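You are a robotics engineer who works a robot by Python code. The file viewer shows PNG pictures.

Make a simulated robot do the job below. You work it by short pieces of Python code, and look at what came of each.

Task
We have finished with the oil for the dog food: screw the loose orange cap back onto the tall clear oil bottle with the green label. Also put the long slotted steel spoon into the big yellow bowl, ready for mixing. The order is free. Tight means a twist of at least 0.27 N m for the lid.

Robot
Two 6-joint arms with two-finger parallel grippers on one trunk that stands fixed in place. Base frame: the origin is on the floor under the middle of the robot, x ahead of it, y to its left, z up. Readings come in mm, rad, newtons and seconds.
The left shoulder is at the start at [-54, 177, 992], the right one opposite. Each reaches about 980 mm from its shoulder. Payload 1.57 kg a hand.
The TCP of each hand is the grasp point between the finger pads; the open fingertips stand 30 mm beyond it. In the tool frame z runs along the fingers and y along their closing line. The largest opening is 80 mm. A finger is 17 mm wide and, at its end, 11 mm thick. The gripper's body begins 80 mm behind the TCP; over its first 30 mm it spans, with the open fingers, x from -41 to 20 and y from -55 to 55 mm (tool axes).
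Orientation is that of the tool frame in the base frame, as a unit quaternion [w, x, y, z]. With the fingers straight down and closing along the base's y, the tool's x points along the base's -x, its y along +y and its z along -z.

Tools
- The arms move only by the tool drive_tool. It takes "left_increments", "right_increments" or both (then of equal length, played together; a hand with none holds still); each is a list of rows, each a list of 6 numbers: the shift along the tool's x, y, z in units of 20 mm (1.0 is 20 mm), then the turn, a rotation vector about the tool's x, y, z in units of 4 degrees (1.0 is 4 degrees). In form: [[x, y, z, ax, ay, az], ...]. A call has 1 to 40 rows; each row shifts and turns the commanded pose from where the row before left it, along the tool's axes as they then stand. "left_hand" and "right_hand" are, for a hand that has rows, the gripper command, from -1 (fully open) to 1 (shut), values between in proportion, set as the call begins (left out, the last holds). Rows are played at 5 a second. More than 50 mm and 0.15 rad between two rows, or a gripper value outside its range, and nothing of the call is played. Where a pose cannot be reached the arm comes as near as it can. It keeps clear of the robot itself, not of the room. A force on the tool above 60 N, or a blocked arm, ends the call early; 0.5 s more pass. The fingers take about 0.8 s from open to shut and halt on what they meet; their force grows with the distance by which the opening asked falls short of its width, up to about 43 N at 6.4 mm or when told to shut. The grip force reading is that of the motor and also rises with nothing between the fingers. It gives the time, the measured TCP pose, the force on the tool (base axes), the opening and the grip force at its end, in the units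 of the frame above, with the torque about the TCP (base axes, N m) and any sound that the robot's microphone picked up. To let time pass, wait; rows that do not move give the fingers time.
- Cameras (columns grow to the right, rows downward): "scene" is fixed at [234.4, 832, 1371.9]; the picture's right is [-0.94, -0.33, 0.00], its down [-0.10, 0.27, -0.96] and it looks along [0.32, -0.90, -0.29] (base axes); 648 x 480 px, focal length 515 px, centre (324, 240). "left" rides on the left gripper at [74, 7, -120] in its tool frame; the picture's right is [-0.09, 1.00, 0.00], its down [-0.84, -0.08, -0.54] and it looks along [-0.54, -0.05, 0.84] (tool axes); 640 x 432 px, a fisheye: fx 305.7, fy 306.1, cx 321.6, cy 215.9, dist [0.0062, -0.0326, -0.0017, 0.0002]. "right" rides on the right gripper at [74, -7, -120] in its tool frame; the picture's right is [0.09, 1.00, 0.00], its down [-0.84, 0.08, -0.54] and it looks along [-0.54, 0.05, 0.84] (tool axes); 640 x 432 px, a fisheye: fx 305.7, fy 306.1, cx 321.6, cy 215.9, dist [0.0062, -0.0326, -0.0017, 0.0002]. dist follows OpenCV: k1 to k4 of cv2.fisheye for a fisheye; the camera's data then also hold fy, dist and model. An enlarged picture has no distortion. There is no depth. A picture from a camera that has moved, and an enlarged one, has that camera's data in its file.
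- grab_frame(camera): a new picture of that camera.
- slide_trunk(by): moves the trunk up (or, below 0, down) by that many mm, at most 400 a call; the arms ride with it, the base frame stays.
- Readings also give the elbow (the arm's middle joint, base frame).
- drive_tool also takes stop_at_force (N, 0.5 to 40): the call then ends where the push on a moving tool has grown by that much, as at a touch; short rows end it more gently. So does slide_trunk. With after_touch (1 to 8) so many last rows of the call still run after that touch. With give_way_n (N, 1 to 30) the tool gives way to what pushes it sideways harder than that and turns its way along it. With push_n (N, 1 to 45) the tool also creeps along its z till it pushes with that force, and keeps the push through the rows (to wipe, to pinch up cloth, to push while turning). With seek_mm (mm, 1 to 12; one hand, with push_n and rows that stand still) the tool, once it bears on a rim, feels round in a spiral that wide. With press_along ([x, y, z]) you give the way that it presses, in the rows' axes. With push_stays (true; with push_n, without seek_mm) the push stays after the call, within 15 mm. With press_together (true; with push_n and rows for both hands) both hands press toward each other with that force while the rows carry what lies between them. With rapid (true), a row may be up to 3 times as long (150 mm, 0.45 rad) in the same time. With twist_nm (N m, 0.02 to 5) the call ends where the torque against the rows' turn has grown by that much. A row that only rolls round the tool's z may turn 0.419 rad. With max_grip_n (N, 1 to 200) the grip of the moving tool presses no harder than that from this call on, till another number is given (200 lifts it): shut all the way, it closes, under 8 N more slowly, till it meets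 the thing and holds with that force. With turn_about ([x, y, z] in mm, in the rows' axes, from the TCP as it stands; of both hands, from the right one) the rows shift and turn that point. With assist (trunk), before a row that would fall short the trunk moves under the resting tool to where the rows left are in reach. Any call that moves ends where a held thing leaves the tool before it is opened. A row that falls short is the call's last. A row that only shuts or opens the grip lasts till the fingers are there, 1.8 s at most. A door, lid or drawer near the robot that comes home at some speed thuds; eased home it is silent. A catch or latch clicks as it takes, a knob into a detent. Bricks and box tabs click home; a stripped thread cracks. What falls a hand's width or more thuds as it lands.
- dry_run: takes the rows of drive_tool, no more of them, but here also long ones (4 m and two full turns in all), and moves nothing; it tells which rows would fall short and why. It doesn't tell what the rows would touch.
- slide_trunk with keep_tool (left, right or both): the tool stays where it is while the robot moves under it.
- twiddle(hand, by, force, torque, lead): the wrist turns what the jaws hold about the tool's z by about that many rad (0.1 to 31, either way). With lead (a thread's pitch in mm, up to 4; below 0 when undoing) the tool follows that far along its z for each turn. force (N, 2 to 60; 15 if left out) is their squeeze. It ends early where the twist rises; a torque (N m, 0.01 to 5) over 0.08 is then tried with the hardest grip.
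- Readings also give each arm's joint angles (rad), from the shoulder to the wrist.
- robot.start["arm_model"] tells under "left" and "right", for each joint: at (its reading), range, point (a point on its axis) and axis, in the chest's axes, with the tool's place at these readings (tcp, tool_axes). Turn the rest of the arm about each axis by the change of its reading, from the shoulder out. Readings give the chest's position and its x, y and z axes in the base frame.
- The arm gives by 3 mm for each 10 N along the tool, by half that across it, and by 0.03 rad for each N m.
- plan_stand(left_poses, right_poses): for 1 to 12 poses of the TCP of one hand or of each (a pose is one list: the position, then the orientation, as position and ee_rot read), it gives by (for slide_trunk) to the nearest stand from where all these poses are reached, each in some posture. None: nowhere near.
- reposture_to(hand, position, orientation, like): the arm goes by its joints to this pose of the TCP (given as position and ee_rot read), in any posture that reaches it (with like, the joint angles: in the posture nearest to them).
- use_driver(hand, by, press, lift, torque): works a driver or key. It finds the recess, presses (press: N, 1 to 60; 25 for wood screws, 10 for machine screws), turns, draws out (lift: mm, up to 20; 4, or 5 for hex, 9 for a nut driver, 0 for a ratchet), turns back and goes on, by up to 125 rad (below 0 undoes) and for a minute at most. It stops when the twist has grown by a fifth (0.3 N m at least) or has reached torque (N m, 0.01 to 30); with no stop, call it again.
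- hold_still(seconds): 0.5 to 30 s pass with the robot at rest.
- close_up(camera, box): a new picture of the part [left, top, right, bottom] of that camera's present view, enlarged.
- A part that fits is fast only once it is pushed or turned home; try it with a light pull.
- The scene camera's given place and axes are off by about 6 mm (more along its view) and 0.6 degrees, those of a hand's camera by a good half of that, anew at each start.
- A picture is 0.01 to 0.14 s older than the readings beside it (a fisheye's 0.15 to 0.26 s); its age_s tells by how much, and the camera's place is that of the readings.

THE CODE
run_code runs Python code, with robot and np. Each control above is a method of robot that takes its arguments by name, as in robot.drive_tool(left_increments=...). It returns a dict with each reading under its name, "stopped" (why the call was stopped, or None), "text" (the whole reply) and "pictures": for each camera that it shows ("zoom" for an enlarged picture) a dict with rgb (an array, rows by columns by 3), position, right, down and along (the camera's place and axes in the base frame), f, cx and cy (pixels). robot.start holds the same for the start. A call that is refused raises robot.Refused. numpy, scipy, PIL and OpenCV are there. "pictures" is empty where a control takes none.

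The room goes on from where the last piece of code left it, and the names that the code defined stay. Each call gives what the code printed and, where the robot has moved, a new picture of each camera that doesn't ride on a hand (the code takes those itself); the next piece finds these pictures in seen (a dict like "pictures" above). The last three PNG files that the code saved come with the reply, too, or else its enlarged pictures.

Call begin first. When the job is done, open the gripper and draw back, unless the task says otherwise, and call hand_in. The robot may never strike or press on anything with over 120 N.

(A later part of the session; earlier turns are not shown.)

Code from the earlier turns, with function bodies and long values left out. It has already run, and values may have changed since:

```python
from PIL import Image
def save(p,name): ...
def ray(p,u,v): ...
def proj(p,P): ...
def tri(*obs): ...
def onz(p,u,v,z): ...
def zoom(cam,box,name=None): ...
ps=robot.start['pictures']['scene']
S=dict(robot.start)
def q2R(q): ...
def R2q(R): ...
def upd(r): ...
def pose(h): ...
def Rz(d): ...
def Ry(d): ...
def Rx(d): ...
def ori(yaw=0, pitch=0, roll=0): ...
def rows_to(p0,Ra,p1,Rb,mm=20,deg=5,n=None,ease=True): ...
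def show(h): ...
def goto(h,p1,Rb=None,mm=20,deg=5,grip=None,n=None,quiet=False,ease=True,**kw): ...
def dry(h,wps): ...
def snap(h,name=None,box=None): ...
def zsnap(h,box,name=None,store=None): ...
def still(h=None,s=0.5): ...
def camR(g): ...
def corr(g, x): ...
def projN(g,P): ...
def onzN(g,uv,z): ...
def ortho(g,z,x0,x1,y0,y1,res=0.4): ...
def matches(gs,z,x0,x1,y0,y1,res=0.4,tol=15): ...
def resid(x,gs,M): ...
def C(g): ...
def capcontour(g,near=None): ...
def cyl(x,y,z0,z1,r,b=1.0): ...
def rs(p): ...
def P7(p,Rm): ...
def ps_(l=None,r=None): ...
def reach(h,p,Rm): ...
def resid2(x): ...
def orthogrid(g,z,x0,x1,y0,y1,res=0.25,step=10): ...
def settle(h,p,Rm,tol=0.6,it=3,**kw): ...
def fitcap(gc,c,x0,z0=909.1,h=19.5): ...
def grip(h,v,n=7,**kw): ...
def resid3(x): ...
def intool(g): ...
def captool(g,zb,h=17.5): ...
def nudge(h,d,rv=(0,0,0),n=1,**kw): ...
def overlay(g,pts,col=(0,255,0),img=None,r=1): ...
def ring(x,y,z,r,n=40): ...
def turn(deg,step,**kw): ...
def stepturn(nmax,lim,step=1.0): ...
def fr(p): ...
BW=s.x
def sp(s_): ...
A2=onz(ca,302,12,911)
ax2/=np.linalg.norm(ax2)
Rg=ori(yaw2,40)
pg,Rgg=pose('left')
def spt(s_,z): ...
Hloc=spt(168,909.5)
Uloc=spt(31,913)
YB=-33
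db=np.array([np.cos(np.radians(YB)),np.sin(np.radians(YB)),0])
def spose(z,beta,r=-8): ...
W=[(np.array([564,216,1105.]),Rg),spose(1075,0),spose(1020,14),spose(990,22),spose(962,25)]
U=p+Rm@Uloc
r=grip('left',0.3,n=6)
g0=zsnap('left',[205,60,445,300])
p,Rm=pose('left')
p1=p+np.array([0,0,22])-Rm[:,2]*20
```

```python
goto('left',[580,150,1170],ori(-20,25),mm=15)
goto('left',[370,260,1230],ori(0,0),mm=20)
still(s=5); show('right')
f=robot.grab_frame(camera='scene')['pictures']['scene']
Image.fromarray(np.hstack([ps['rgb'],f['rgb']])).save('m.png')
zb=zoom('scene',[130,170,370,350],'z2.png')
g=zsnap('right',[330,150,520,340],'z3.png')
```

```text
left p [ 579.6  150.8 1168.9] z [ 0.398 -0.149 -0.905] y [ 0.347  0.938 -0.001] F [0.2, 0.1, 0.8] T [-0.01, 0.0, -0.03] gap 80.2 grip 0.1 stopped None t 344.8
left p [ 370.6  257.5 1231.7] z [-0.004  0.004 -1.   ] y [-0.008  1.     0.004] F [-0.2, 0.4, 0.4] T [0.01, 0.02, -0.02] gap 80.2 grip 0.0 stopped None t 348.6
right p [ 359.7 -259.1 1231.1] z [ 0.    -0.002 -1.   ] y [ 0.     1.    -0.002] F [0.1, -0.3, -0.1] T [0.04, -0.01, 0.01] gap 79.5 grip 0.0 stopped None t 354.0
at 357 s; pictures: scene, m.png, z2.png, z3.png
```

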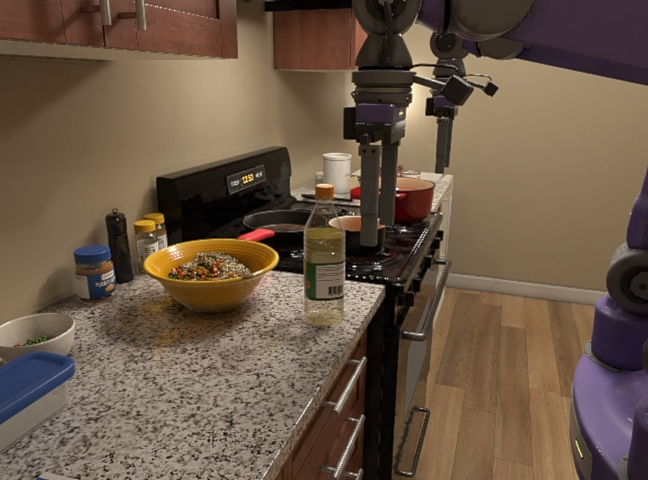

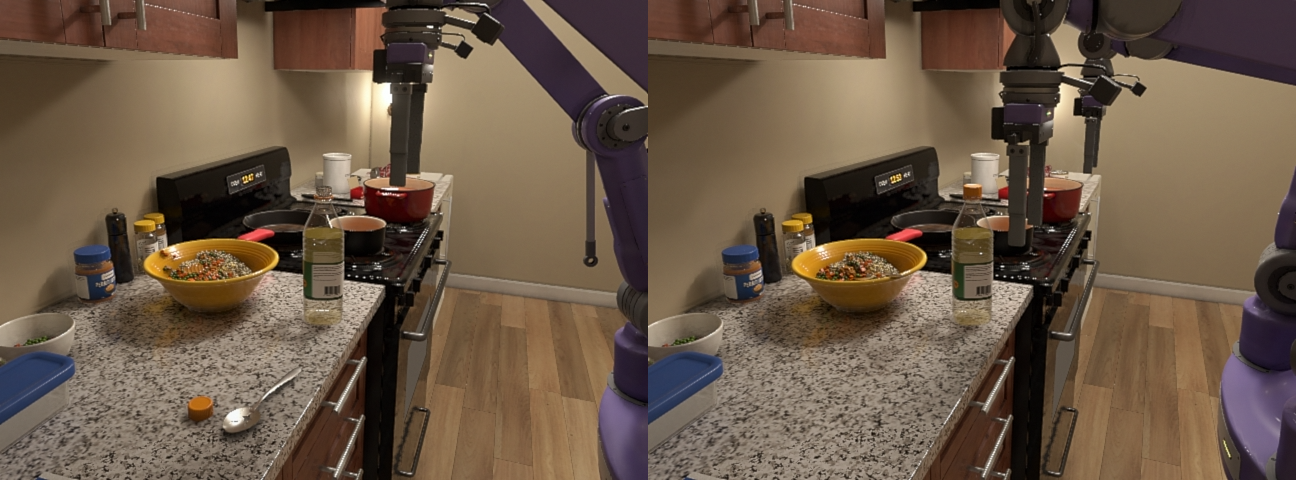

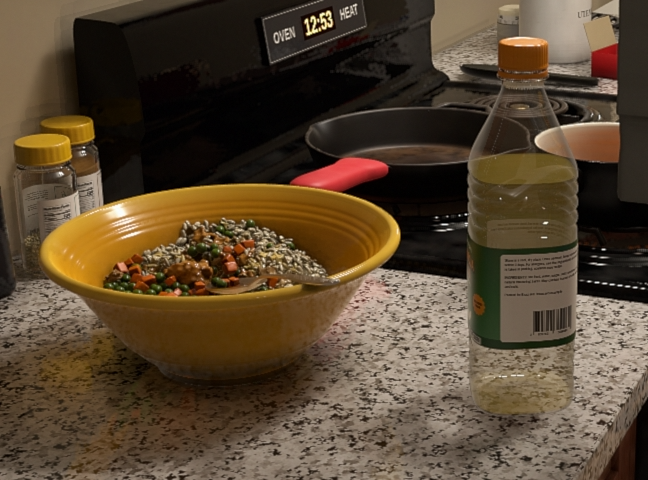

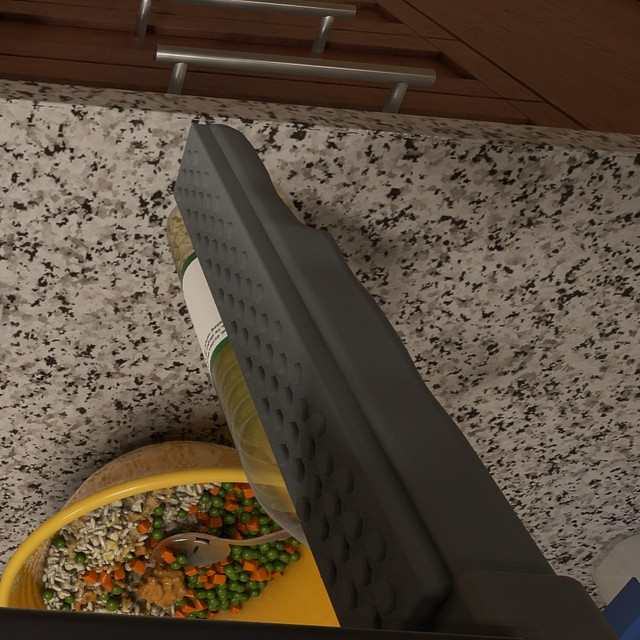

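Request:
hand_in()

```text
Handed in.
```

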